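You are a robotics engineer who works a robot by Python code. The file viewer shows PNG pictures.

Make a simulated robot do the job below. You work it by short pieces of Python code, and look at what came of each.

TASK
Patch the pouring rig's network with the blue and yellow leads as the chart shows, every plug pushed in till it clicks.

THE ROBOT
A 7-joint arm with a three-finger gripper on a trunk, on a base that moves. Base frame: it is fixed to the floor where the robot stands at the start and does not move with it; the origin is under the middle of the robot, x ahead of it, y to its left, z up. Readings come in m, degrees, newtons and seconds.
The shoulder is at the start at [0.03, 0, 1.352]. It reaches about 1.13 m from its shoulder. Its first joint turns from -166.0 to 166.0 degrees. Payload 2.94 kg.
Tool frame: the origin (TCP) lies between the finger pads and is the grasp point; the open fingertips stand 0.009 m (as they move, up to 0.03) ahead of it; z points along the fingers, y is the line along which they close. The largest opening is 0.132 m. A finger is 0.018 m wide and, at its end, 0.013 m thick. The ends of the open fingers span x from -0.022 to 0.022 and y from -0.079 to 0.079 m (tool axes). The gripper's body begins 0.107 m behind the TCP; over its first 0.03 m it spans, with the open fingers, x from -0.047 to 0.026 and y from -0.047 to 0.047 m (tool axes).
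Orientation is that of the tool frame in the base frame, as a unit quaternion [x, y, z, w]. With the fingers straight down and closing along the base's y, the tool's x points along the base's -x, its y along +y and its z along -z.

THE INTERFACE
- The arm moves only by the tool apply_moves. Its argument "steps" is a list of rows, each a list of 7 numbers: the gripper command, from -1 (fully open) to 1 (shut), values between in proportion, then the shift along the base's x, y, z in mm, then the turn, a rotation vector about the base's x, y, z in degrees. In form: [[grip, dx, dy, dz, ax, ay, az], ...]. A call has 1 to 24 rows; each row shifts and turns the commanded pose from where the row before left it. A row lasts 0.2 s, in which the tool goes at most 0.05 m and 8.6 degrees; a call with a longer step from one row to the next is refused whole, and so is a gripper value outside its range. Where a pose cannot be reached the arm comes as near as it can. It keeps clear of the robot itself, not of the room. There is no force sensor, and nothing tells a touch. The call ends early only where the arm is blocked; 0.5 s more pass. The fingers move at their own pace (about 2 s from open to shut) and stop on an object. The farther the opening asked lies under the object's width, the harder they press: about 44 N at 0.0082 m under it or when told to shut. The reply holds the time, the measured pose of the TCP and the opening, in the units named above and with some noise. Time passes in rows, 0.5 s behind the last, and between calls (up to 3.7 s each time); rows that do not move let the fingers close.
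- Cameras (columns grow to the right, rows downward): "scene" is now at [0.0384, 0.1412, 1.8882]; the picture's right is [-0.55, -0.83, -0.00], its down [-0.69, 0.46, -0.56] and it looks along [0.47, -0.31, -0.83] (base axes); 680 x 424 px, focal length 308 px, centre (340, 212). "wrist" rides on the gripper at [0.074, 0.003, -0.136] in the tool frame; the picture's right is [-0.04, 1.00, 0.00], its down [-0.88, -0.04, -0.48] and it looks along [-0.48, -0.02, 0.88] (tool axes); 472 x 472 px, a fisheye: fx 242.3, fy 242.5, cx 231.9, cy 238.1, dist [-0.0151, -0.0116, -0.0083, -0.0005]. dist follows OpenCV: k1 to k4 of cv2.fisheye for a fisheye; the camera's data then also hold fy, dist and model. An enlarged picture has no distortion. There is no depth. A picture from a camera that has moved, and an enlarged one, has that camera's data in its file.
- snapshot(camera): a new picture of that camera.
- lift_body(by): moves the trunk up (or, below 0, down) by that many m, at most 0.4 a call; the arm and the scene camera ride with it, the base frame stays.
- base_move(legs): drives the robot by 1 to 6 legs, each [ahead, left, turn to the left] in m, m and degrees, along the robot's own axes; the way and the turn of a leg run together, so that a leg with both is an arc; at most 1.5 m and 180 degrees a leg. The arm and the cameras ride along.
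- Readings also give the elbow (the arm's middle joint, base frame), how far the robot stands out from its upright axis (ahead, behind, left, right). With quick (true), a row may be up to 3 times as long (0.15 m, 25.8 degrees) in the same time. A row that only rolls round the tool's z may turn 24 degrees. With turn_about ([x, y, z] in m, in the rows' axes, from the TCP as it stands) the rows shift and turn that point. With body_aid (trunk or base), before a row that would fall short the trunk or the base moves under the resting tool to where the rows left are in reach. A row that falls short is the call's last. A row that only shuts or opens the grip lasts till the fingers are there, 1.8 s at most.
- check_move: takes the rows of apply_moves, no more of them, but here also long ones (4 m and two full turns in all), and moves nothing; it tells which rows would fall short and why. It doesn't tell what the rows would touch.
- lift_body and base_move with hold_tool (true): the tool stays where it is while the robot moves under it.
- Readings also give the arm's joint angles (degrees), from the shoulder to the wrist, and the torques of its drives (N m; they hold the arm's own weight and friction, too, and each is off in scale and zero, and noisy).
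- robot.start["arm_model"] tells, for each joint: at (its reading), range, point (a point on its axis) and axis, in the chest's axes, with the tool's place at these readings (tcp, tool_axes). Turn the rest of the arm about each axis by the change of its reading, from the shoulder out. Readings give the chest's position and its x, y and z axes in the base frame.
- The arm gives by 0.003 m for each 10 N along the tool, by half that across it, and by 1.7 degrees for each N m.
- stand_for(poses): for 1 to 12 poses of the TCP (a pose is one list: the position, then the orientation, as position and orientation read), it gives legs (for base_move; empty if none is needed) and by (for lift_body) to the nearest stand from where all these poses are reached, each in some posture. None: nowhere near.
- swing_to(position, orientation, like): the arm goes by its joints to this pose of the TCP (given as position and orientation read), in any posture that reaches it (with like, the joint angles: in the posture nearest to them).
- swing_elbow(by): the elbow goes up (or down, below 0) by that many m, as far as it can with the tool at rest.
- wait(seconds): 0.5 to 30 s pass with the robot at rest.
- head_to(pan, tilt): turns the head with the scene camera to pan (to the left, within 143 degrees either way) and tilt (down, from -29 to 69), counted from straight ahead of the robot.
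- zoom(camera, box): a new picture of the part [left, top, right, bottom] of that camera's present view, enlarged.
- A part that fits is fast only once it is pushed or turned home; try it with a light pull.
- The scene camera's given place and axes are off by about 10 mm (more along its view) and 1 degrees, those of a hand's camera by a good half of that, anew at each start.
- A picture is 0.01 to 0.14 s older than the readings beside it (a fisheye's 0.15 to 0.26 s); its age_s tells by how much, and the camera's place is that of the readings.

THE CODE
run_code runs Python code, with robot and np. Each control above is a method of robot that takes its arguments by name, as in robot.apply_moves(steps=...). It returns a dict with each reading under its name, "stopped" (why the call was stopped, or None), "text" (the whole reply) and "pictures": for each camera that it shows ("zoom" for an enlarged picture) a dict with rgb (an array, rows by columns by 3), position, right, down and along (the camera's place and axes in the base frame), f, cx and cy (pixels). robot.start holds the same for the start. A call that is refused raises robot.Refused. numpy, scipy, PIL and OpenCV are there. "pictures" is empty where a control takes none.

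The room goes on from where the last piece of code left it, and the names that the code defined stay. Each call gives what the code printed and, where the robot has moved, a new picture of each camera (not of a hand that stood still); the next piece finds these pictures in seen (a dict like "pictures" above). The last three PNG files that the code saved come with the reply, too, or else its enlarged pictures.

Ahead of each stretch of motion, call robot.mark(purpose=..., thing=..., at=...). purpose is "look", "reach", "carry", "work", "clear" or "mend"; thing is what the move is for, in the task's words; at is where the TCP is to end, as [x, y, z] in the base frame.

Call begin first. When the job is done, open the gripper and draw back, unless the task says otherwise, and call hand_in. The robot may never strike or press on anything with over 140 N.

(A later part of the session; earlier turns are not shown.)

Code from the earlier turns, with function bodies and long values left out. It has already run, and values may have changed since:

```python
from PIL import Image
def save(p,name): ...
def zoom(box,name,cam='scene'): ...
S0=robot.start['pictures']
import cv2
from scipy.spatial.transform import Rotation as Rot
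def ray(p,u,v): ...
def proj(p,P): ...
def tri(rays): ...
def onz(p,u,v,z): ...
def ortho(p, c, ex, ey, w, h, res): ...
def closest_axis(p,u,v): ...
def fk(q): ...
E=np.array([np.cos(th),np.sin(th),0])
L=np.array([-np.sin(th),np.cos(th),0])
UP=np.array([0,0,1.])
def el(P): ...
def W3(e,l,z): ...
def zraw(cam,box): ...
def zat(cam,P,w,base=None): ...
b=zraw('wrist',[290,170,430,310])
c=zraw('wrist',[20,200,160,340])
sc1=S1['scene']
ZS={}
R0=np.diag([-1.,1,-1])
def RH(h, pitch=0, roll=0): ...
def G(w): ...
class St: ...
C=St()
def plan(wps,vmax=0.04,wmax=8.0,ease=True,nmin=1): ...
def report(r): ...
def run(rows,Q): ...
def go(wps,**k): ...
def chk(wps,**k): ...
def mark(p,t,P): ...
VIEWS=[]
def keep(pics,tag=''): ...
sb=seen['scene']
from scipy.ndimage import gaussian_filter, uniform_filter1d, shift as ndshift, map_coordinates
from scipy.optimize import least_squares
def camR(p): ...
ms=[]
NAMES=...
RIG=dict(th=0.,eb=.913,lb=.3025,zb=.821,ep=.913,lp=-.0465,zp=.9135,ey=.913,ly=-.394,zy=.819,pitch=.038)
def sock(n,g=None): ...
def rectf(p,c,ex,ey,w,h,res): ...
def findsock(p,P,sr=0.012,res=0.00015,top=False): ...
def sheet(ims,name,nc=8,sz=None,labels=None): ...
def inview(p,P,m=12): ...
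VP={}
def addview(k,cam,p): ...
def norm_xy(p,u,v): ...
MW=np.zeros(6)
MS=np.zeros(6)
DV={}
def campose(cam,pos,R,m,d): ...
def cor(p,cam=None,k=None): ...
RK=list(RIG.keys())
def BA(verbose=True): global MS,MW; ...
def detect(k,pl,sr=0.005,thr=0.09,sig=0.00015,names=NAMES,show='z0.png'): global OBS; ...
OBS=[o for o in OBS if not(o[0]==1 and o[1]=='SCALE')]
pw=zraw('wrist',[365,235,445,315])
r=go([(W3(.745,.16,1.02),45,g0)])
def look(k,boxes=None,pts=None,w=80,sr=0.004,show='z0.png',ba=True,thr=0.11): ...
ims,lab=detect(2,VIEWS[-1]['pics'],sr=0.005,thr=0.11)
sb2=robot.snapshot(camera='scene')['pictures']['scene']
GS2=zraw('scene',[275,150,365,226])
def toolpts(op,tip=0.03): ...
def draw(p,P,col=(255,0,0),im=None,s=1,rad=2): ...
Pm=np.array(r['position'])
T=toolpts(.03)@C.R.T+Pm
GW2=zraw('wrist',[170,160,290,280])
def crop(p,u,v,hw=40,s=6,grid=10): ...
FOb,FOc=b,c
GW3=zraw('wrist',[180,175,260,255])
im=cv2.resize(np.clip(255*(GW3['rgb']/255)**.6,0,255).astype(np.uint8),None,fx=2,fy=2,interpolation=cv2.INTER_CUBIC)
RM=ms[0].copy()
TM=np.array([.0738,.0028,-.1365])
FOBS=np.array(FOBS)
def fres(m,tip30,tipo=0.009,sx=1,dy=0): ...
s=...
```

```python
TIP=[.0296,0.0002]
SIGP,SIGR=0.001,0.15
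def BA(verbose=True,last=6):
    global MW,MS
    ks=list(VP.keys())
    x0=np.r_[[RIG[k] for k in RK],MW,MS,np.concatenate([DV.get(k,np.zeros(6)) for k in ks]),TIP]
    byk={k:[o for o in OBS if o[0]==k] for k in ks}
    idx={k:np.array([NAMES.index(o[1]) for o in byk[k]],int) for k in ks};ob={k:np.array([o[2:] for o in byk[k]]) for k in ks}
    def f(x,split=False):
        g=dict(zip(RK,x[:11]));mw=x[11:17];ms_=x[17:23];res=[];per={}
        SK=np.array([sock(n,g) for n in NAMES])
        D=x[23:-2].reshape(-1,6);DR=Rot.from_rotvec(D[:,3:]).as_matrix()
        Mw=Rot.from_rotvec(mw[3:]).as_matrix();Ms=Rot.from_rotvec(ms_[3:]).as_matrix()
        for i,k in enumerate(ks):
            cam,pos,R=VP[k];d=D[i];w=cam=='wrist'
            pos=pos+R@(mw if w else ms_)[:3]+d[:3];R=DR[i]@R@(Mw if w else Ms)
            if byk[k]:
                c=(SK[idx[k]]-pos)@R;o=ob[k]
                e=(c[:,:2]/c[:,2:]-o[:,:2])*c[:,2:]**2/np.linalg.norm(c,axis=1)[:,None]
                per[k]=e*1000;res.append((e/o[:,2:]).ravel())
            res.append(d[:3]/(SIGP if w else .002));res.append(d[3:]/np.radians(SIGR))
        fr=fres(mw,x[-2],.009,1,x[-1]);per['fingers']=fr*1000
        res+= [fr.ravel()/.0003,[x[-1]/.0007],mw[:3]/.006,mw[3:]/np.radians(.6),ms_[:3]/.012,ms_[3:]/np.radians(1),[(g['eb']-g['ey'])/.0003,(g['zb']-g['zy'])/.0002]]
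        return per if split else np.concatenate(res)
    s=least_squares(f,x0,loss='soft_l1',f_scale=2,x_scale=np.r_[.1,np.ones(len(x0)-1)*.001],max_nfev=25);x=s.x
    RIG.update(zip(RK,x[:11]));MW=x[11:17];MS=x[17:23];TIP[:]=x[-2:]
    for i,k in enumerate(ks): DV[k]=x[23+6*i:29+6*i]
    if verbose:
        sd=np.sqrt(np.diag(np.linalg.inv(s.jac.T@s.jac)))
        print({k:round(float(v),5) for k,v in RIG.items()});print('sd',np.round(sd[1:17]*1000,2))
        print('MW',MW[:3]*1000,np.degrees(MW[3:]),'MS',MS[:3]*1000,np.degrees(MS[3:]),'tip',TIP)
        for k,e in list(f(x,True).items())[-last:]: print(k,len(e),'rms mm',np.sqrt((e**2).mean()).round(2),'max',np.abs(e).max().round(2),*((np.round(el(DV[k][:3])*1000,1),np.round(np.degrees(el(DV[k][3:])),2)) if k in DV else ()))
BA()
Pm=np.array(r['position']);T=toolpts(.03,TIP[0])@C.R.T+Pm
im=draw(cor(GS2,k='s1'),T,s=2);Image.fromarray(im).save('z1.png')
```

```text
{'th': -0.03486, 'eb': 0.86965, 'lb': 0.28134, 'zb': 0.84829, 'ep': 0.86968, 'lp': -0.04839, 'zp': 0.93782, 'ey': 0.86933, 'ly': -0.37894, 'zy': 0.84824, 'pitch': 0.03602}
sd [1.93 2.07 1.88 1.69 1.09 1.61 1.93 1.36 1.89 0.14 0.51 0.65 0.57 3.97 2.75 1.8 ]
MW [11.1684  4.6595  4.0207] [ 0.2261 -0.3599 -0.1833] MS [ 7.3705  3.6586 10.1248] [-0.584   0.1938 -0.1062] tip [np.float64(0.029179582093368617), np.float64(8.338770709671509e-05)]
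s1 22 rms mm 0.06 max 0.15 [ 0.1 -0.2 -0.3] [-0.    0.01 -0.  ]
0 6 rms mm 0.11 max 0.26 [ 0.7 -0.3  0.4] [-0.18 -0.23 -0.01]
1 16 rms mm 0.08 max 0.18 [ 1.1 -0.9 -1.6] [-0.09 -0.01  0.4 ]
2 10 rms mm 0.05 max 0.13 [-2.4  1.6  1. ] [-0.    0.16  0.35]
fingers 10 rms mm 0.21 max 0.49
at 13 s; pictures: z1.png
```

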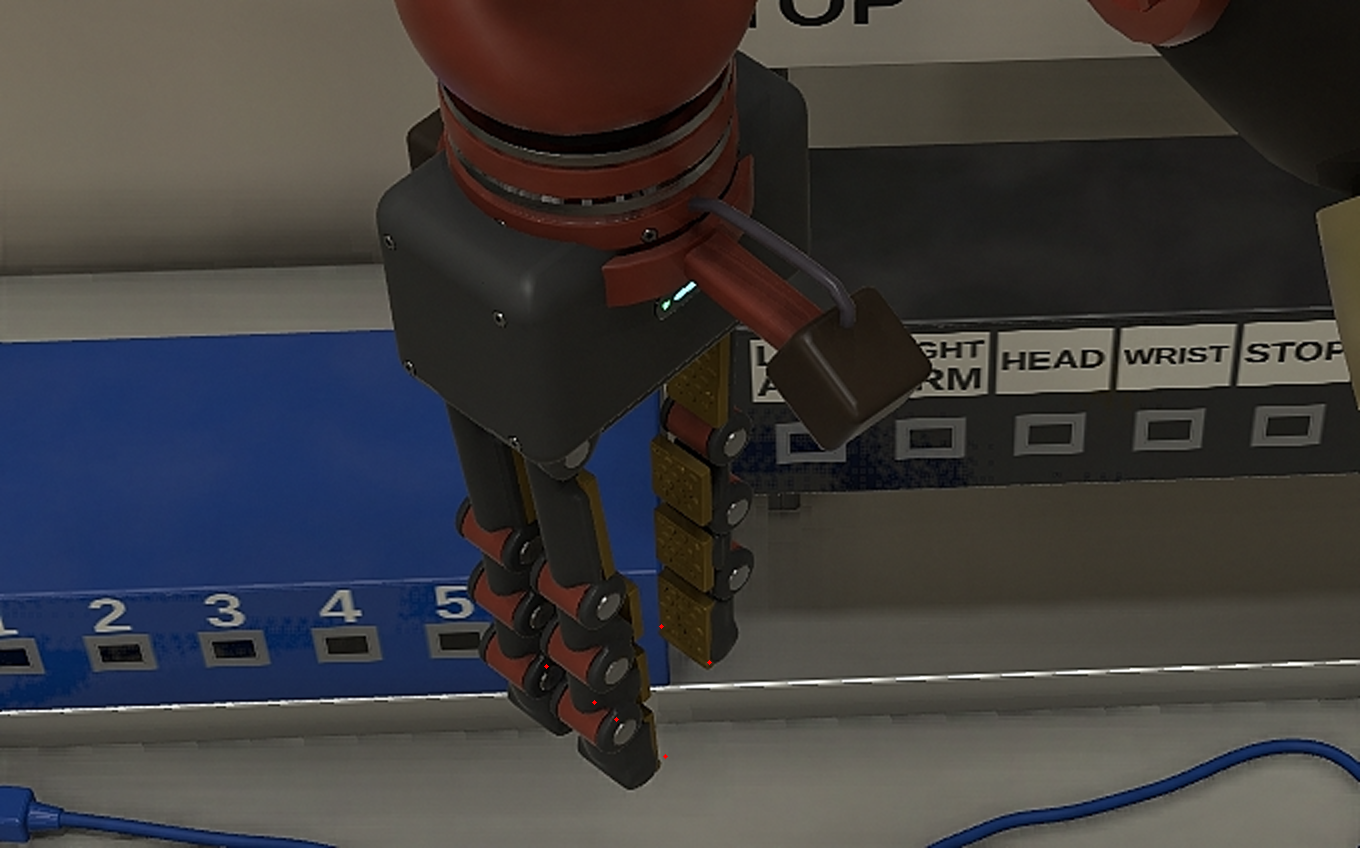

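```python
from scipy.optimize import minimize
from scipy.spatial import ConvexHull
PD=dict(Lb=.028,Wb=.0155,Hb=.0115,Lm=.012,Wm=.012,Hm=.008,rb=.0013)
def plugR(h,pitch=0,roll=0): return RH(h,pitch,roll)@R0   # x = nose direction, y = left, z = up
def boxpts(x0,x1,w,h): return np.array([[x,y,z] for x in(x0,x1) for y in(-w/2,w/2) for z in(-h/2,h/2)])
BE=[(0,1),(0,2),(1,3),(2,3),(4,5),(4,6),(5,7),(6,7),(0,4),(1,5),(2,6),(3,7)]
def drawplug(p,P,R,im=None,s=2,col=(255,0,0),d=None):
    d=d or PD
    if im is None: im=cv2.resize(np.clip(255*(p['rgb']/255)**.7,0,255).astype(np.uint8),None,fx=s,fy=s,interpolation=cv2.INTER_CUBIC)
    for B in (boxpts(-d['Lb'],0,d['Wb'],d['Hb']),boxpts(0,d['Lm'],d['Wm'],d['Hm'])):
        uv=proj(p,B@R.T+P)*s-.5
        for i,j in BE: cv2.line(im,tuple((uv[i]*16).round().astype(int).tolist()),tuple((uv[j]*16).round().astype(int).tolist()),col,1,cv2.LINE_AA,4)
    return im
def colmask(rgb,col):
    f=rgb.astype(float)+4;s_=f.sum(2)
    if col=='b': v=(f[...,2]-f[...,0])/s_;return np.clip((v+0.04)/0.28,0,1)
    v=(f[...,0]/2+f[...,1]/2-f[...,2])/s_;return np.clip((v-0.10)/0.26,0,1)
ANG=np.linspace(0,2*np.pi,16,endpoint=False)
def sil(p,P,R,d):
    rb=d['rb'];B=boxpts(-d['Lb']+rb,-rb,d['Wb']-2*rb,d['Hb']-2*rb)@R.T+P
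    v=P-p['position'];v/=np.linalg.norm(v);a=np.cross(v,[.3,.2,.9]);a/=np.linalg.norm(a);b_=np.cross(v,a)
    pts=(B[:,None]+rb*(np.cos(ANG)[:,None]*a+np.sin(ANG)[:,None]*b_)[None]).reshape(-1,3)
    uv=proj(p,pts);return uv[ConvexHull(uv).vertices]
def boxedges(p,P,R,d):
    """sample points on the body's outline; returns uv, outward normals (px)"""
    H=sil(p,P,R,d);Hn=np.roll(H,-1,0);ln=np.linalg.norm(Hn-H,axis=1);cs=np.r_[0,np.cumsum(ln)]
    t=np.linspace(0,cs[-1],120,endpoint=False);i=np.searchsorted(cs,t,'right')-1
    uv=H[i]+(Hn-H)[i]*((t-cs[i])/ln[i])[:,None];tg=(Hn-H)[i]/ln[i][:,None]
    return uv,np.c_[tg[:,1],-tg[:,0]]
def fitplug(views,P,h,col,free='xyh',pitch=0,roll=0,dims=(),rng=(.003,.0015,.0008,.0008),verbose=True):
    """ICP of the body's colour outline. P: centre of the body's front face."""
    d=dict(PD);M=[gaussian_filter(colmask(p['rgb'],col),.8) for p in views]
    x=np.r_[P,h,pitch,roll,[d[k] for k in dims]]
    fi=[i for i,c_ in enumerate('xyzhpr') if c_ in free]+list(range(6,len(x)))
    def un(x): dd=dict(d);dd.update(zip(dims,x[6:]));return x[:3],plugR(*x[3:6]),dd
    for rg in rng:
        Pq,Rq,dd=un(x);TG=[]
        for p,m in zip(views,M):
            uv,n=boxedges(p,Pq,Rq,dd);mm=((Pq-p['position'])@p['along'])/p['f']
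            t=np.linspace(-1,1,41)*max(rg/mm,2.5);S=uv[:,None]+n[:,None]*t[None,:,None]-.5
            pr=map_coordinates(m,[S[...,1],S[...,0]],order=1,mode='nearest');g=-np.gradient(pr,axis=1)
            g[:,[0,-1]]=0;k=g.argmax(1);good=(pr[:,:12].max(1)-pr[:,-12:].min(1)>.4)&(k>1)&(k<39)
            gw=np.clip(g-0.5*g.max(1,keepdims=True),0,None);tt=(gw*t).sum(1)/(gw.sum(1)+1e-9)
            TG.append(((uv+n*tt[:,None])[good],mm))
        def f(y):
            z=x.copy();z[fi]=y;Pq,Rq,dd=un(z);o=[]
            for p,(tg,mm) in zip(views,TG):
                H=sil(p,Pq,Rq,dd);T=np.roll(H,-1,0)-H;N=np.c_[T[:,1],-T[:,0]]/np.linalg.norm(T,axis=1)[:,None]
                o.append(((tg[:,None]-H[None])*N[None]).sum(2).max(1)*mm/(0.0001+0.3*mm))
            return np.concatenate(o)
        s=least_squares(f,x[fi],loss='cauchy',f_scale=1+rg*1000,x_scale=np.r_[.001,.001,.001,2,2,2,[.001]*len(dims)][fi],diff_step=None,max_nfev=30);x[fi]=s.x
    Pq,Rq,dd=un(x)
    if verbose: print('plug elz',np.round(el(Pq)*1000,1),'h,p,r',np.round(x[3:6],1),{k:round(dd[k]*1000,2) for k in dims},'n',[len(t[0]) for t in TG],'inl',int((np.abs(s.fun)<1.5).sum()))
    return Pq,x[3:6],dd
def showplug(views,P,hpr,name='z0.png',d=None,half=.035,sz=460):
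    ims=[]
    for p in views:
        mm=((P-p['position'])@p['along'])/p['f'];u,v=proj(p,P-plugR(*hpr)[:,0]*.008)[0];hw=half/mm;s=sz/(2*hw)
        q=dict(p);q['rgb']=cv2.warpAffine(p['rgb'],np.array([[s,0,(.5-(u-hw))*s-.5],[0,s,(.5-(v-hw))*s-.5]]),(sz,sz),flags=cv2.INTER_CUBIC)
        q['f']=p['f']*s;q['cx']=(p['cx']-(u-hw))*s;q['cy']=(p['cy']-(v-hw))*s
        ims.append(drawplug(q,P,plugR(*hpr),s=1,d=d))
    if name: sheet(ims,name,nc=3)
    return ims
zl=cor(ZS['left'],k='s1');pwc=cor(pw,k=1);g2=cor(GW2,k=2)
P0,_=tri([ray(zl,400,287),ray(pwc,144,85)]);print(el(P0))
PB2,hb,dd=fitplug([zl,pwc,g2],P0-[0,0,.003],103,'b',free='xyzh',dims=('Lb','Wb','Hb'))
i1=showplug([zl,pwc,g2],PB2,hb,None,dd)
PD.update(dd)
PA1,ha,_=fitplug([zl,pwc],onz(zl,155,117,PB2[2]),83,'b',free='xyzh')
sheet(i1+showplug([zl,pwc],PA1,ha,None),'z0.png',nc=3)
```

```text
[0.7148 0.2448 0.8079]
plug elz [716.9 245.1 804.3] h,p,r [107.3   0.    0. ] {'Lb': np.float64(26.95), 'Wb': np.float64(13.78), 'Hb': np.float64(12.6)} n [107, 110, 104] inl 243
plug elz [843.1 396.4 804.2] h,p,r [80.9  0.   0. ] {} n [108, 111] inl 157
at 13 s; pictures: z0.png
```

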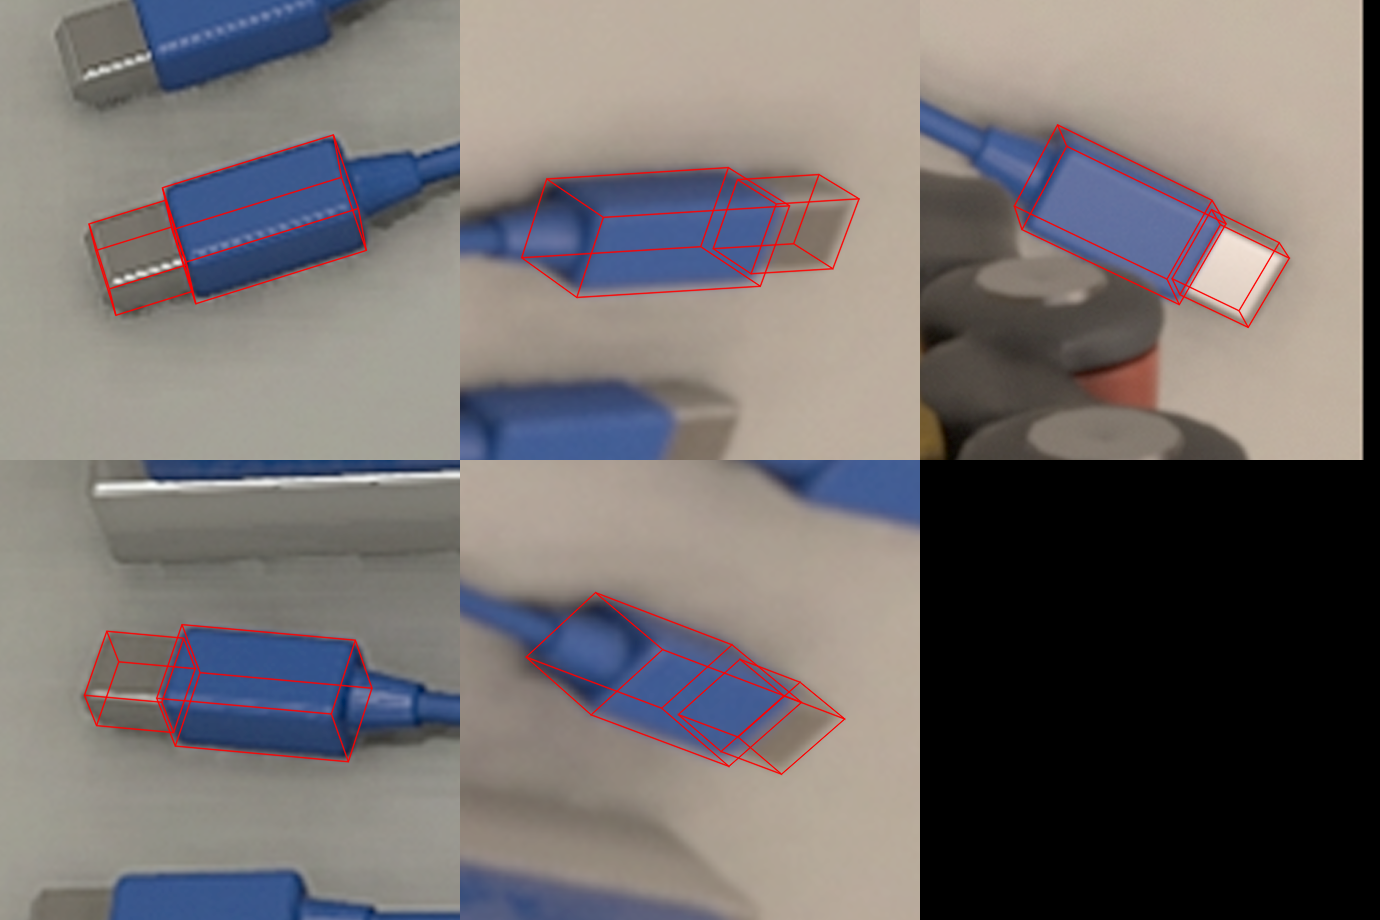

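```python
def onplane(p,u,v,P,n):
    o,d=ray(p,u,v);return o+d*((P-o)@n)/(d@n)
ZT=0.7985
print('plate bottom',el(onz(zl,141,84,ZT)),el(onz(zl,400,74.5,ZT)))
e0=el(onz(zl,400,74.5,ZT))[0]
print('plate top',el(onplane(zl,137,68,W3(e0,0,0),E)),el(onplane(zl,400,57,W3(e0,0,0),E)))
zb=cor(ZS['blue'],k='s1')
Image.fromarray(ortho(zb,W3(RIG['eb'],.28,.84),-L,-UP,0.28,0.11,0.00025)).save('z0.png')
# finger side profile on the plane x=+0.009 (thumb) in the tool frame
def toolpic(p):
    pos,R=campose('w',TM,RM,MW,np.zeros(6));q=dict(p);q.update(position=pos,right=R[:,0],down=R[:,1],along=R[:,2]);return q
pf=zraw('wrist',[90,170,330,370]);pf=toolpic(pf)
ims=[]
for x in (.009,.022):
    im=ortho(pf,[x,0,-.03],[0,1,0],[0,0,1],0.12,0.14,0.0002)
    im=np.clip(255*(im/255)**.6,0,255).astype(np.uint8)
    for k in range(-5,6): cv2.line(im,(300+k*50,0),(300+k*50,700),(0,255,0),1)
    for k in range(0,14): cv2.line(im,(0,k*50),(15,k*50),(255,0,0),1);cv2.putText(im,str(-100+k*10),(16,k*50+4),0,.4,(255,0,0),1)
    ims.append(im)
sheet(ims,'z1.png')
```

```text
plate bottom [0.8725 0.4106 0.7985] [0.8717 0.252  0.7985]
plate top [0.8717 0.4089 0.8159] [0.8717 0.2499 0.8162]
at 13 s; pictures: z0.png, z1.png
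```

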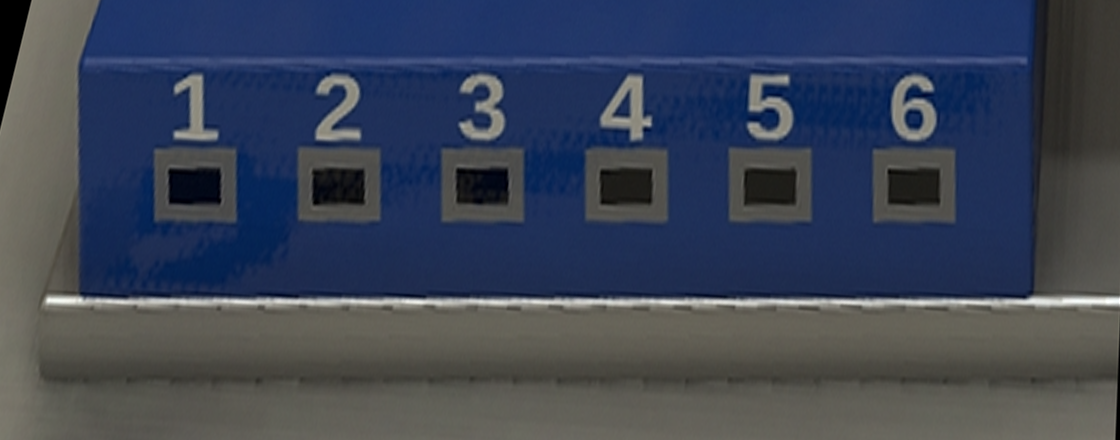

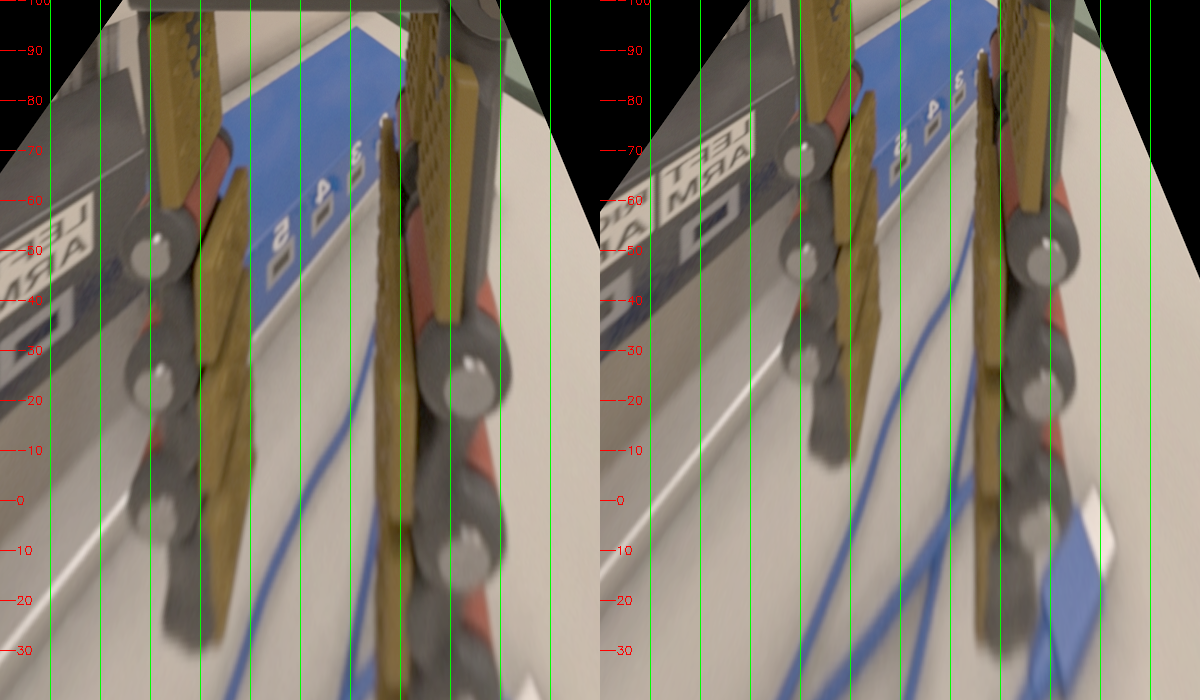

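```python
PA2,ha2,_=fitplug([zl,pwc],onz(zl,140,178,PB2[2]),90,'b',free='xyzh')
mark('reach','blue lead, first plug',W3(.835,.372,.829))
r=go([(W3(.80,.31,.95),70,G(.024)),(W3(.826,.372,.885),82,G(.024))])
b3=look(3,sr=0.005,show='z0.png')
```

```text
plug elz [797.7 400.  804.2] h,p,r [88.4  0.   0. ] {} n [108, 110] inl 147
t=14.9 cmd elz=[0.826 0.372 0.885] h=82.0 err_mm=[-2.8  0.5 -0.3] rot=[-0.33  0.14  0.04] open=0.0249 stop=None q=[-17.9, 48.8, 16.8, 63.0, -0.2, 51.2, -48.9] trunk=1.1817
{'th': -0.03486, 'eb': 0.86965, 'lb': 0.28134, 'zb': 0.84829, 'ep': 0.86968, 'lp': -0.04839, 'zp': 0.93782, 'ey': 0.86933, 'ly': -0.37894, 'zy': 0.84824, 'pitch': 0.03602}
sd [1.93 2.07 1.88 1.69 1.09 1.61 1.93 1.36 1.89 0.14 0.51 0.65 0.57 3.97 2.75 1.8 ]
MW [11.1684  4.6595  4.0207] [ 0.2261 -0.3599 -0.1833] MS [ 7.3705  3.6586 10.1248] [-0.584   0.1938 -0.1062] tip [np.float64(0.029179582093368617), np.float64(8.338770709671509e-05)]
s1 22 rms mm 0.06 max 0.15 [ 0.1 -0.2 -0.3] [-0.    0.01 -0.  ]
0 6 rms mm 0.11 max 0.26 [ 0.7 -0.3  0.4] [-0.18 -0.23 -0.01]
1 16 rms mm 0.08 max 0.18 [ 1.1 -0.9 -1.6] [-0.09 -0.01  0.4 ]
2 10 rms mm 0.05 max 0.13 [-2.4  1.6  1. ] [-0.    0.16  0.35]
fingers 10 rms mm 0.21 max 0.49
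at 15 s; pictures: scene, wrist, z0.png
```

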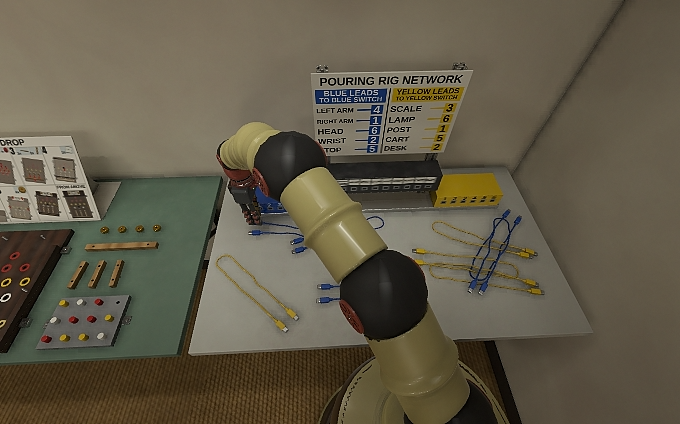

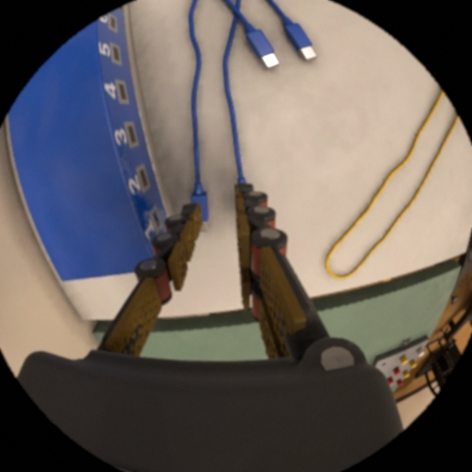

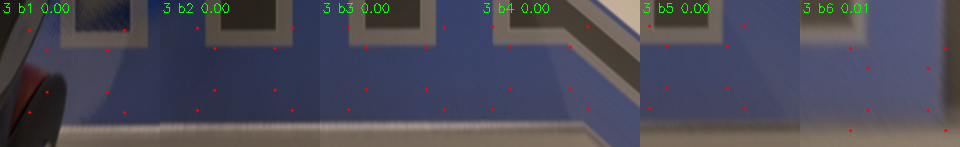

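```python
print(r['text'])
sb3=robot.snapshot(camera='scene')['pictures']['scene']
for p in (sc1,sb,sb2,sb3): print(p['position'],p['right'],p['along'])
ims,lab=detect(3,VIEWS[-1]['pics'],sr=0.018,thr=0.11);sheet(ims,'z0.png',nc=8,sz=160,labels=lab)
pl=[zat('scene',sock(n),80,sb3) for n in ('POST','y3')]
addview('s3','scene',pl[0]);ims,lab=detect('s3',pl,sr=0.016,thr=0.15);sheet(ims,'z1.png',nc=8,sz=160,labels=lab)
BA()
```

```text
clock: 14.9
position: [0.8921, 0.1436, 0.8847]
orientation: [-0.551, 0.835, -0.001, -0.003]
opening: 0.0249
joint angles: [-17.9, 48.8, 16.8, 63.0, -0.2, 51.2, -48.9]
joint torques: [0.78, -36.3, -24.97, -11.21, 0.1, 0.11, 0.06]
elbow: [0.552, 0.0346, 1.383]
joints allow a turn about the tool's z of: [220.0, -120.0]
trunk travel left (down, up): [-0.246, 0.294]
robot x, y, heading: [0.1551, -0.089, -0.0]
stands out: [0.8, 0.297, 0.286, 0.27]
chest position: [0.1607, -0.0798, 1.1817]
chest axes: [[1.0, -0.0015, -0.0066], [0.0015, 1.0, -0.003], [0.0066, 0.003, 1.0]]
head pan, tilt: [-18.1, 52.0]
[0.206  0.0755 1.7252] [-0.3119 -0.9501 -0.002 ] [ 0.5847 -0.1902 -0.7886]
[0.2095 0.0786 1.7249] [-0.3117 -0.9502  0.0003] [ 0.5832 -0.1915 -0.7895]
[0.2124 0.0818 1.7244] [-0.3117 -0.9502  0.0026] [ 0.5818 -0.193  -0.7901]
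[0.2155 0.0849 1.7241] [-0.3117 -0.9502  0.0049] [ 0.5804 -0.1945 -0.7908]
{'th': -0.04826, 'eb': 0.87313, 'lb': 0.28232, 'zb': 0.8462, 'ep': 0.87255, 'lp': -0.04892, 'zp': 0.93653, 'ey': 0.87266, 'ly': -0.381, 'zy': 0.84615, 'pitch': 0.03617}
sd [1.4  1.15 1.24 1.25 0.94 1.14 1.43 1.49 1.25 0.1  0.47 0.49 0.56 2.97 2.54 1.73]
MW [11.4644  4.6417  4.2282] [ 0.221  -0.4577 -0.1492] MS [7.6261 4.8614 9.0845] [-0.4623  0.174  -0.1   ] tip [np.float64(0.029122287556781964), np.float64(3.8697903514538454e-05)]
0 6 rms mm 0.11 max 0.24 [ 0.8 -0.6  0.4] [-0.26 -0.25 -0.1 ]
1 16 rms mm 0.1 max 0.24 [ 2.4 -1.9 -2.2] [-0.04 -0.1   0.45]
2 10 rms mm 0.04 max 0.08 [-0.7  1.7  0.4] [0.03 0.06 0.4 ]
3 3 rms mm 0.14 max 0.25 [-3.3  0.3  0.9] [-0.07  0.12 -0.  ]
s3 12 rms mm 0.08 max 0.17 [ 0.1 -0.1 -0.4] [-0.    0.    0.01]
fingers 10 rms mm 0.19 max 0.45
at 15 s; pictures: z0.png, z1.png
```

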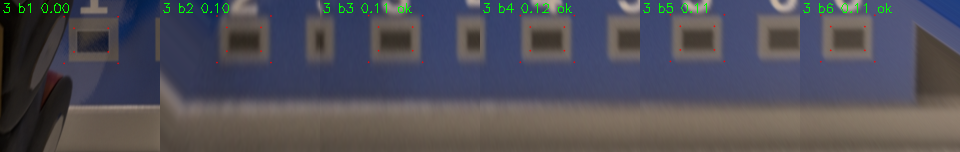

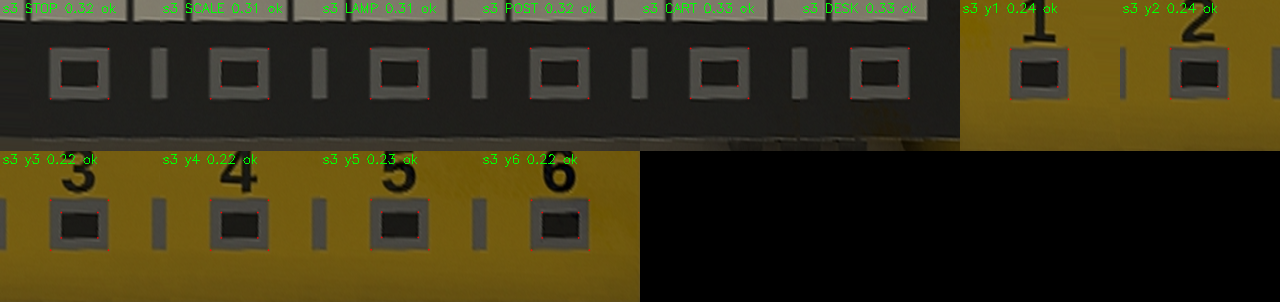

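```python
def cmdpic(p,P=None,R=None):
    P=C.P if P is None else P;R=C.R if R is None else R
    pos,Rc=campose('w',TM,RM,MW,np.zeros(6));Rc=R@Rc
    q=dict(p);q.update(position=P+R@pos,right=Rc[:,0],down=Rc[:,1],along=Rc[:,2]);return q
WFISH={k:v for k,v in S0['wrist'].items()}
def wz(P,w=80):
    u,v=proj(cmdpic(WFISH),P)[0];u=np.clip(u,w/2,472-w/2);v=np.clip(v,w/2,472-w/2)
    return cmdpic(zraw('wrist',[u-w/2,v-w/2,u+w/2,v+w/2]))
def bright(im,g=.7): return np.clip(255*(im/255)**g,0,255).astype(np.uint8)
pa=wz(PA1-plugR(*ha)[:,0]*.01);pb=wz(PB2+[0.015,0,0])
sheet([bright(pa['rgb']),bright(pb['rgb'])],'z0.png')
Pb,hb,dd=fitplug([pb],PB2+W3(.004,0,0),107,'b',free='xyh',rng=(.005,.003,.0015,.0008))
Pb,hb,dd=fitplug([pb],Pb,hb[0],'b',free='xyzh',rng=(.001,.0008))
Pa,ha,dd=fitplug([pa],PA1+W3(.004,0,0),81,'b',free='xyh',rng=(.005,.003,.0015,.0008))
sheet(showplug([pa],Pa,ha,None)+showplug([pb],Pb,hb,None),'z1.png')
s3=zat('scene',C.P-[0,0,.03],80,sb3);save(s3,'z2.png')
```

```text
plug elz [728.7 245.  804.3] h,p,r [107.2   0.    0. ] {} n [90] inl 78
plug elz [729.9 245.8 807.4] h,p,r [107.2   0.    0. ] {} n [84] inl 77
plug elz [851.7 395.5 804.2] h,p,r [81.5  0.   0. ] {} n [68] inl 54
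at 15 s; pictures: z0.png, z1.png, z2.png
```

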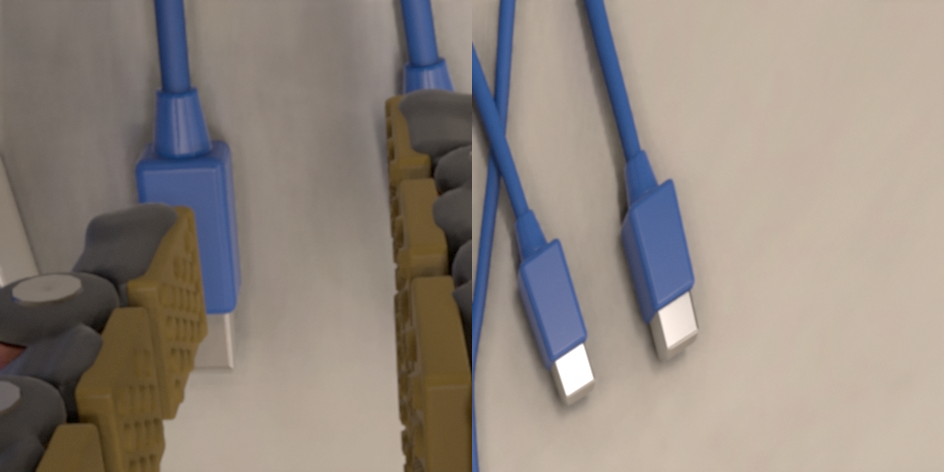

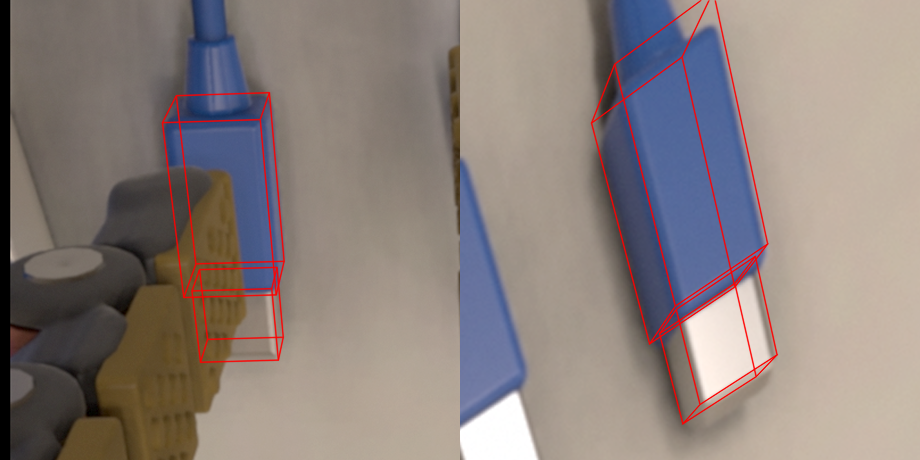

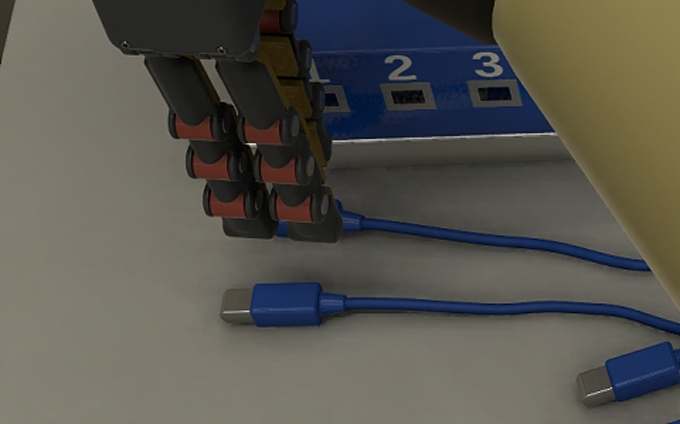

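```python
RIG['pitch']=.036
LOC=dict(t=np.zeros(3),w=np.zeros(3))  # rig model -> command space, about the point c0
def sockc(n,loc=None):
    loc=loc or LOC;return sock(n)+loc['t']+np.cross(loc['w'],sock(n)-C.P)
def locate(names,sr=0.006,thr=0.12,show='z0.png',t0=None,it=2,verbose=True,sigr=0.25):
    if t0 is not None: LOC['t']=np.array(t0,float);LOC['w']=np.zeros(3)
    f0=cmdpic(WFISH);pl={}
    for n in names:
        u,v=proj(f0,sockc(n))[0]
        if np.hypot(u-232,v-238)<222 and v<348: pl[n]=wz(sockc(n),80)
    for i in range(it):
        ob=[];ims=[];lab=[]
        for n,p in pl.items():
            Q,mn,me,vis=findsock(p,sockc(n),sr=sr if i==0 else 0.002)
            ims.append(vis);lab.append(f'{n[:5]} {mn:.2f}'+(' ok' if mn>thr else ''))
            if mn>thr: d=Q-p['position'];ob.append((n,d/np.linalg.norm(d)))
        o=f0['position']
        if len(ob)==0: break
        tp=LOC['t'].copy()
        def f(x,raw=False):
            lc=dict(t=x[:3],w=x[3:]);e=np.array([np.cross(sockc(n,lc)-o,d) for n,d in ob])
            if raw: return e
            return np.r_[e.ravel()/.00012,x[3:]/np.radians(sigr),(x[:3]-tp)/.004]
        s=least_squares(f,np.r_[LOC['t'],LOC['w']],loss='soft_l1',x_scale=.001);LOC['t']=s.x[:3];LOC['w']=s.x[3:]
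    if show: sheet(ims,show,nc=8,sz=160,labels=lab)
    if len(ob)==0: print('no sockets found');return None
    if verbose:
        J=s.jac;cov=np.linalg.inv(J.T@J);M=np.array([E,L,UP])
        print('locate',[n for n,_ in ob],'t',np.round(el(LOC['t'])*1000,2),'w',np.round(np.degrees(el(LOC['w'])),2),'res',np.round(np.linalg.norm(f(s.x,True),axis=1)*1000,2),'sd',np.round(np.sqrt(np.diag(M@cov[:3,:3]@M.T))*1000,2))
    return ob
locate(NAMES[:6],t0=W3(.006,0,0),sr=.008,it=3)
pp=wz(W3(.878,.33,.80),100);save(pp,'z1.png')
im=ortho(pp,sockc('b3')-[0,0,.02],-L,-UP,0.12,0.09,0.00015);Image.fromarray(bright(im)).save('z2.png')
```

```text
locate ['b1', 'b2', 'b3', 'b4', 'b5'] t [ 6.02 -0.84 -1.42] w [0.13 0.   0.07] res [0.02 0.05 0.08 0.04 0.06] sd [0.24 0.26 0.4 ]
at 15 s; pictures: z0.png, z1.png, z2.png
```

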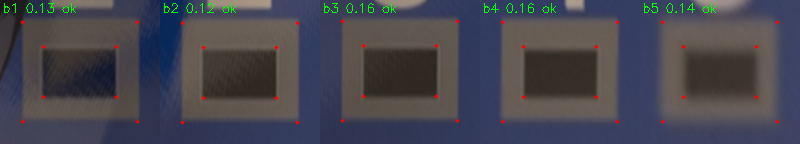

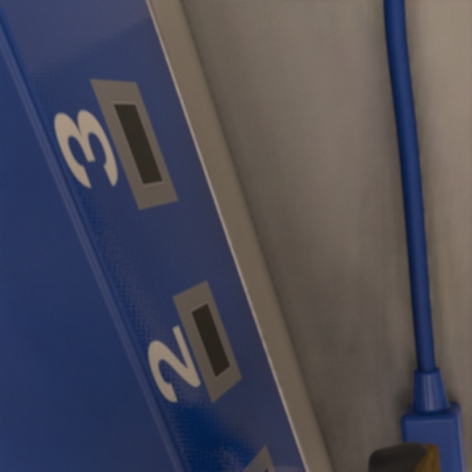

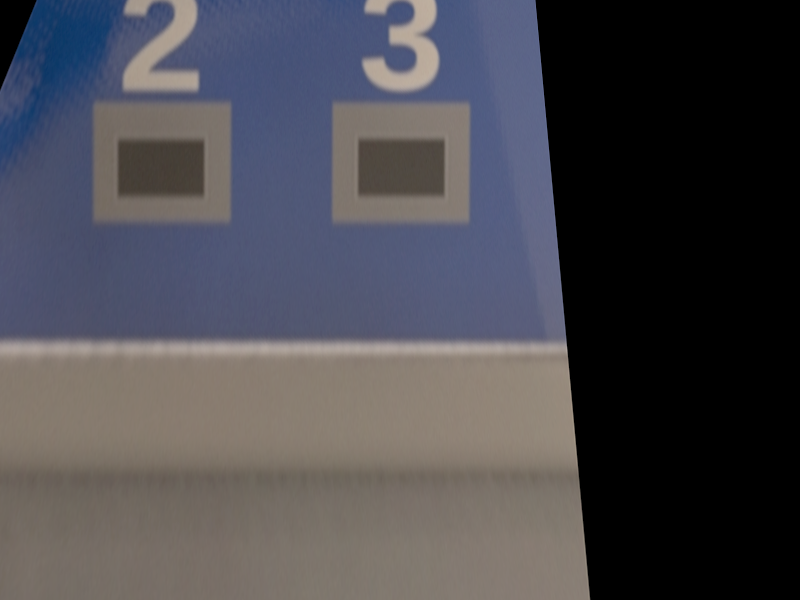

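```python
zc=sockc('b3')[2]-0.044;print(zc)
PD.update(Lb=.026,Wb=.014,Hb=.012,Wm=.0117,Hm=.008,Lm=.012)
Pb0=onz(pb,673-472,305,zc+.006);Pb0[2]=zc
Pb,hb,dd=fitplug([pb],Pb0,107,'b',free='xyh',dims=('Lb','Wb'),rng=(.002,.0012,.0008))
Pb1=onz(pb,570-472,352,zc+.006);Pb1[2]=zc
Pb1,hb1,dd1=fitplug([pb],Pb1,107,'b',free='xyh',dims=('Lb','Wb'),rng=(.002,.0012,.0008))
Pa0=onz(pa,197,311,zc+.006);Pa0[2]=zc
Pa,ha,dda=fitplug([pa],Pa0,81,'b',free='xyh',rng=(.002,.0012,.0008))
sheet(showplug([pa],Pa,ha,None)+showplug([pb],Pb,hb,None,dd)+showplug([pb],Pb1,hb1,None,dd1),'z1.png')
im=ortho(pb,Pb1+[0,0,.006],-plugR(*hb1)[:,1],-plugR(*hb1)[:,0],0.04,0.09,0.0001);im2=ortho(pa,Pa+[0,0,.006],-plugR(*ha)[:,1],-plugR(*ha)[:,0],0.04,0.09,0.0001)
sheet([bright(im),bright(im2)],'z2.png')
```

```text
0.8006106361665175
plug elz [727.2 244.9 800.6] h,p,r [107.2   0.    0. ] {'Lb': np.float64(26.67), 'Wb': np.float64(14.63)} n [96] inl 89
plug elz [763.6 251.3 800.6] h,p,r [106.5   0.    0. ] {'Lb': np.float64(26.16), 'Wb': np.float64(14.86)} n [86] inl 84
plug elz [852.1 395.5 800.6] h,p,r [81.9  0.   0. ] {} n [61] inl 44
at 15 s; pictures: z1.png, z2.png
```

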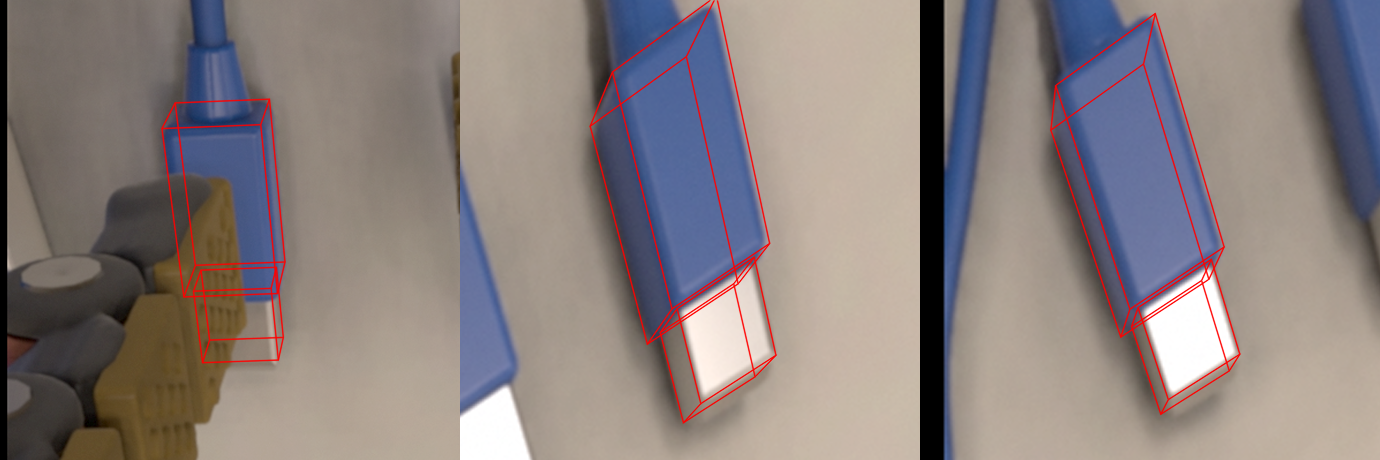

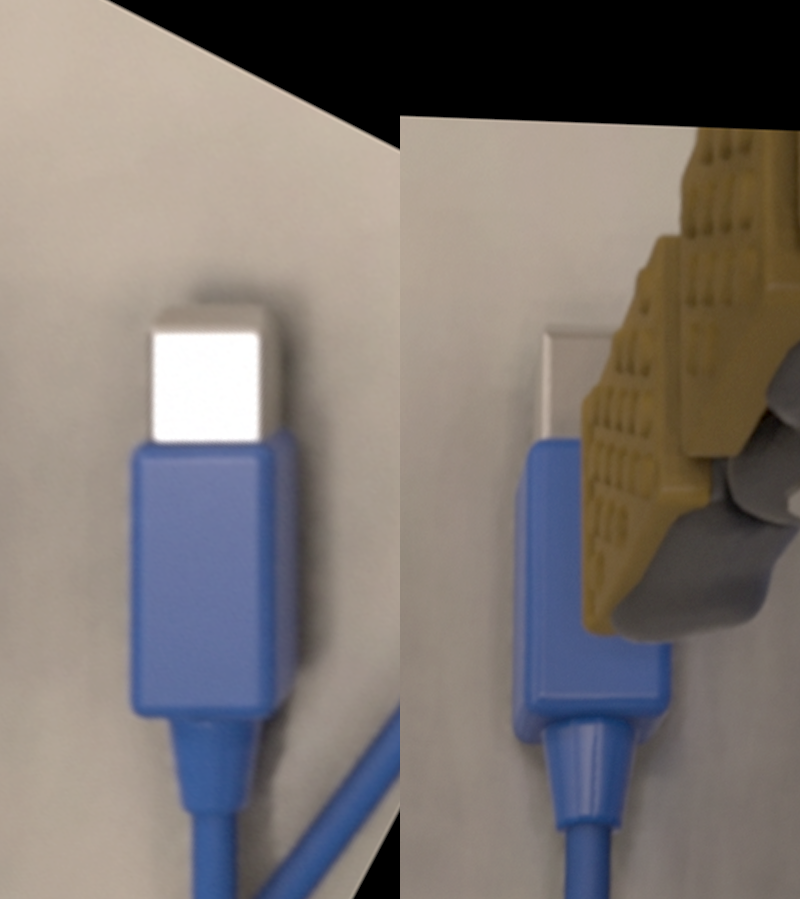

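```python
PD.update(Lb=.0268,Wb=.0143,Hb=.012)
BACK=.0245;TIPZ=.0297
Pa,ha,dda=fitplug([pa],Pa,82,'b',free='xyh',rng=(.0012,.0008))
Pa=Pa+plugR(*ha)[:,0]*0.0005
ztab=zc-.006
def tcp_for(T,h,pitch=0,roll=0): return T-RH(h,pitch,roll)@np.array([0,0,TIPZ])
T=Pa-plugR(*ha)[:,0]*BACK
Th=T.copy();Th[2]=ztab+.018
Tm=T-E*.006;Tm[2]=ztab+.035
r=go([(tcp_for(Tm,82,0,-7),82,G(.022),0,-7),(tcp_for(Th,82,0,-10),82,G(.022),0,-10)],vmax=.02,wmax=5)
pa2=wz(Pa-plugR(*ha)[:,0]*.015,80)
Pa2,ha2,_=fitplug([pa2],Pa,82,'b',free='xyh',rng=(.002,.0012,.0008))
Pa3,ha3,_=fitplug([pa2],Pa2,82,'b',free='xyzh',rng=(.0012,.0008))
sheet(showplug([pa2],Pa2,ha2,None)+[bright(wz(Pa-plugR(*ha)[:,0]*.015+E*.01,130)['rgb'])],'z0.png')
locate(NAMES[:6],show=None)
```

```text
plug elz [852.5 396.6 800.6] h,p,r [81.2  0.   0. ] {} n [67] inl 52
t=16.3 cmd elz=[0.8438 0.3736 0.8419] h=82.0 err_mm=[-3.1  1.5 -0.1] rot=[-0.11  0.22  0.03] open=0.0219 stop=None q=[-19.7, 49.0, 20.4, 64.6, -10.8, 38.9, -39.2] trunk=1.1817
plug elz [853.7 395.9 800.6] h,p,r [81.6  0.   0. ] {} n [86] inl 56
plug elz [851.4 392.5 807.5] h,p,r [80.5  0.   0. ] {} n [106] inl 101
locate ['b2', 'b3', 'b4'] t [ 5.96 -3.11  1.04] w [ 0.13  0.   -0.35] res [0.03 0.03 0.06] sd [0.38 0.15 0.53]
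at 16 s; pictures: scene, wrist, z0.png
```

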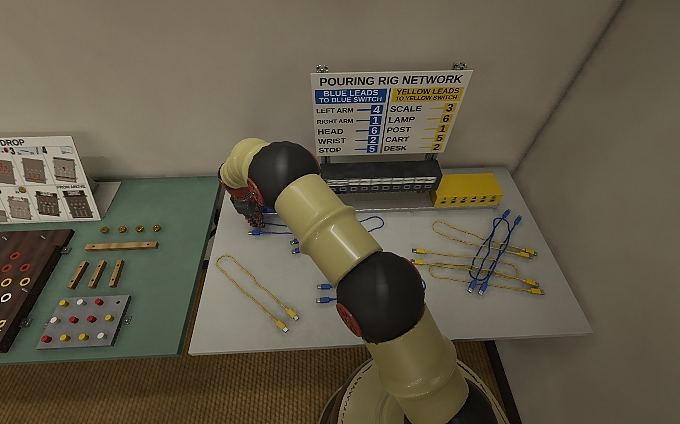

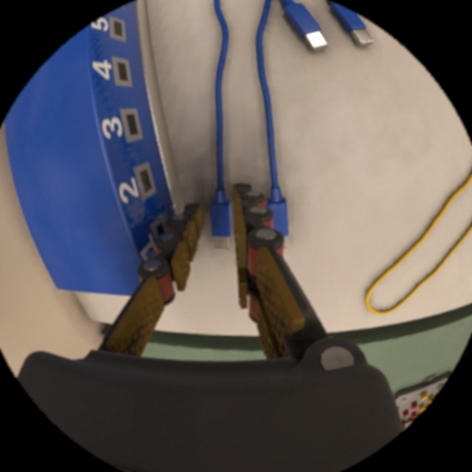

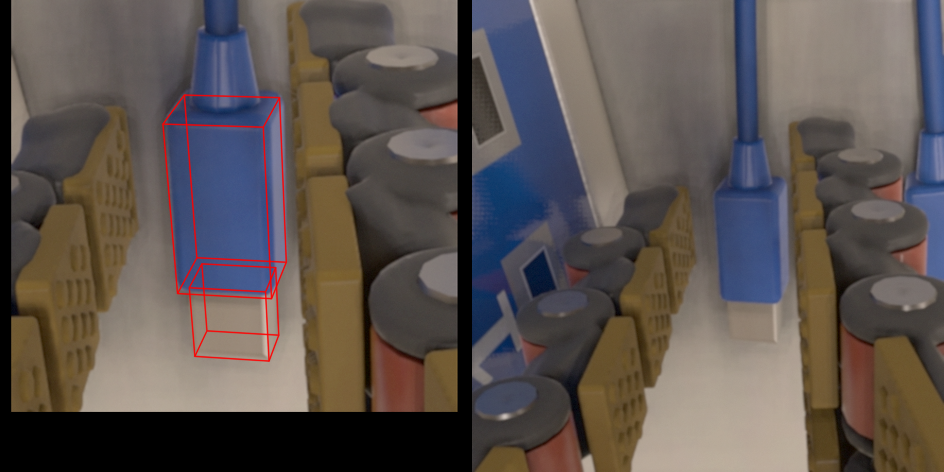

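```python
locate(NAMES[:6],show='z1.png')
pa2=wz(Pa-plugR(*ha)[:,0]*.015,80)
raw=zraw('wrist',[180,180,260,260]);print(raw['age_s'],el(raw['position']-(C.P+C.R@TM))*1000,np.degrees(el(Rot.from_matrix(camR(raw)@(C.R@RM).T).as_rotvec())))
p=VIEWS[-1]['pics'][0];v=VIEWS[-1];print(el(p['position']-(v['P']+v['R']@TM))*1000,np.degrees(el(Rot.from_matrix(camR(p)@(v['R']@RM).T).as_rotvec())))
Pa3,ha3,_=fitplug([pa2],Pa3,81,'b',free='xyzh',rng=(.0012,.0008))
sheet(showplug([pa2],Pa3,ha3,None),'z0.png')
Pj,hj,dj=fitplug([pa,pa2],Pa3,81,'b',free='xyzh',dims=('Lb','Wb'),rng=(.002,.0012,.0008))
sheet(showplug([pa2],Pa3,ha3,None)+showplug([pa,pa2],Pj,hj,None,dj),'z0.png')
```

```text
locate ['b2', 'b3', 'b4'] t [ 5.99 -3.13  1.05] w [ 0.16  0.01 -0.36] res [0.03 0.04 0.07] sd [0.39 0.15 0.55]
0.257 [-2.7074  0.8494  0.6005] [-0.1343  0.2129 -0.1048]
[-2.0894  1.6201  1.1   ] [-0.3387  0.1544 -0.0587]
plug elz [851.4 392.4 807.6] h,p,r [80.5  0.   0. ] {} n [107] inl 99
plug elz [850.2 390.6 811.3] h,p,r [80.4  0.   0. ] {'Lb': np.float64(26.15), 'Wb': np.float64(13.89)} n [45, 107] inl 144
at 16 s; pictures: z1.png, z0.png
```

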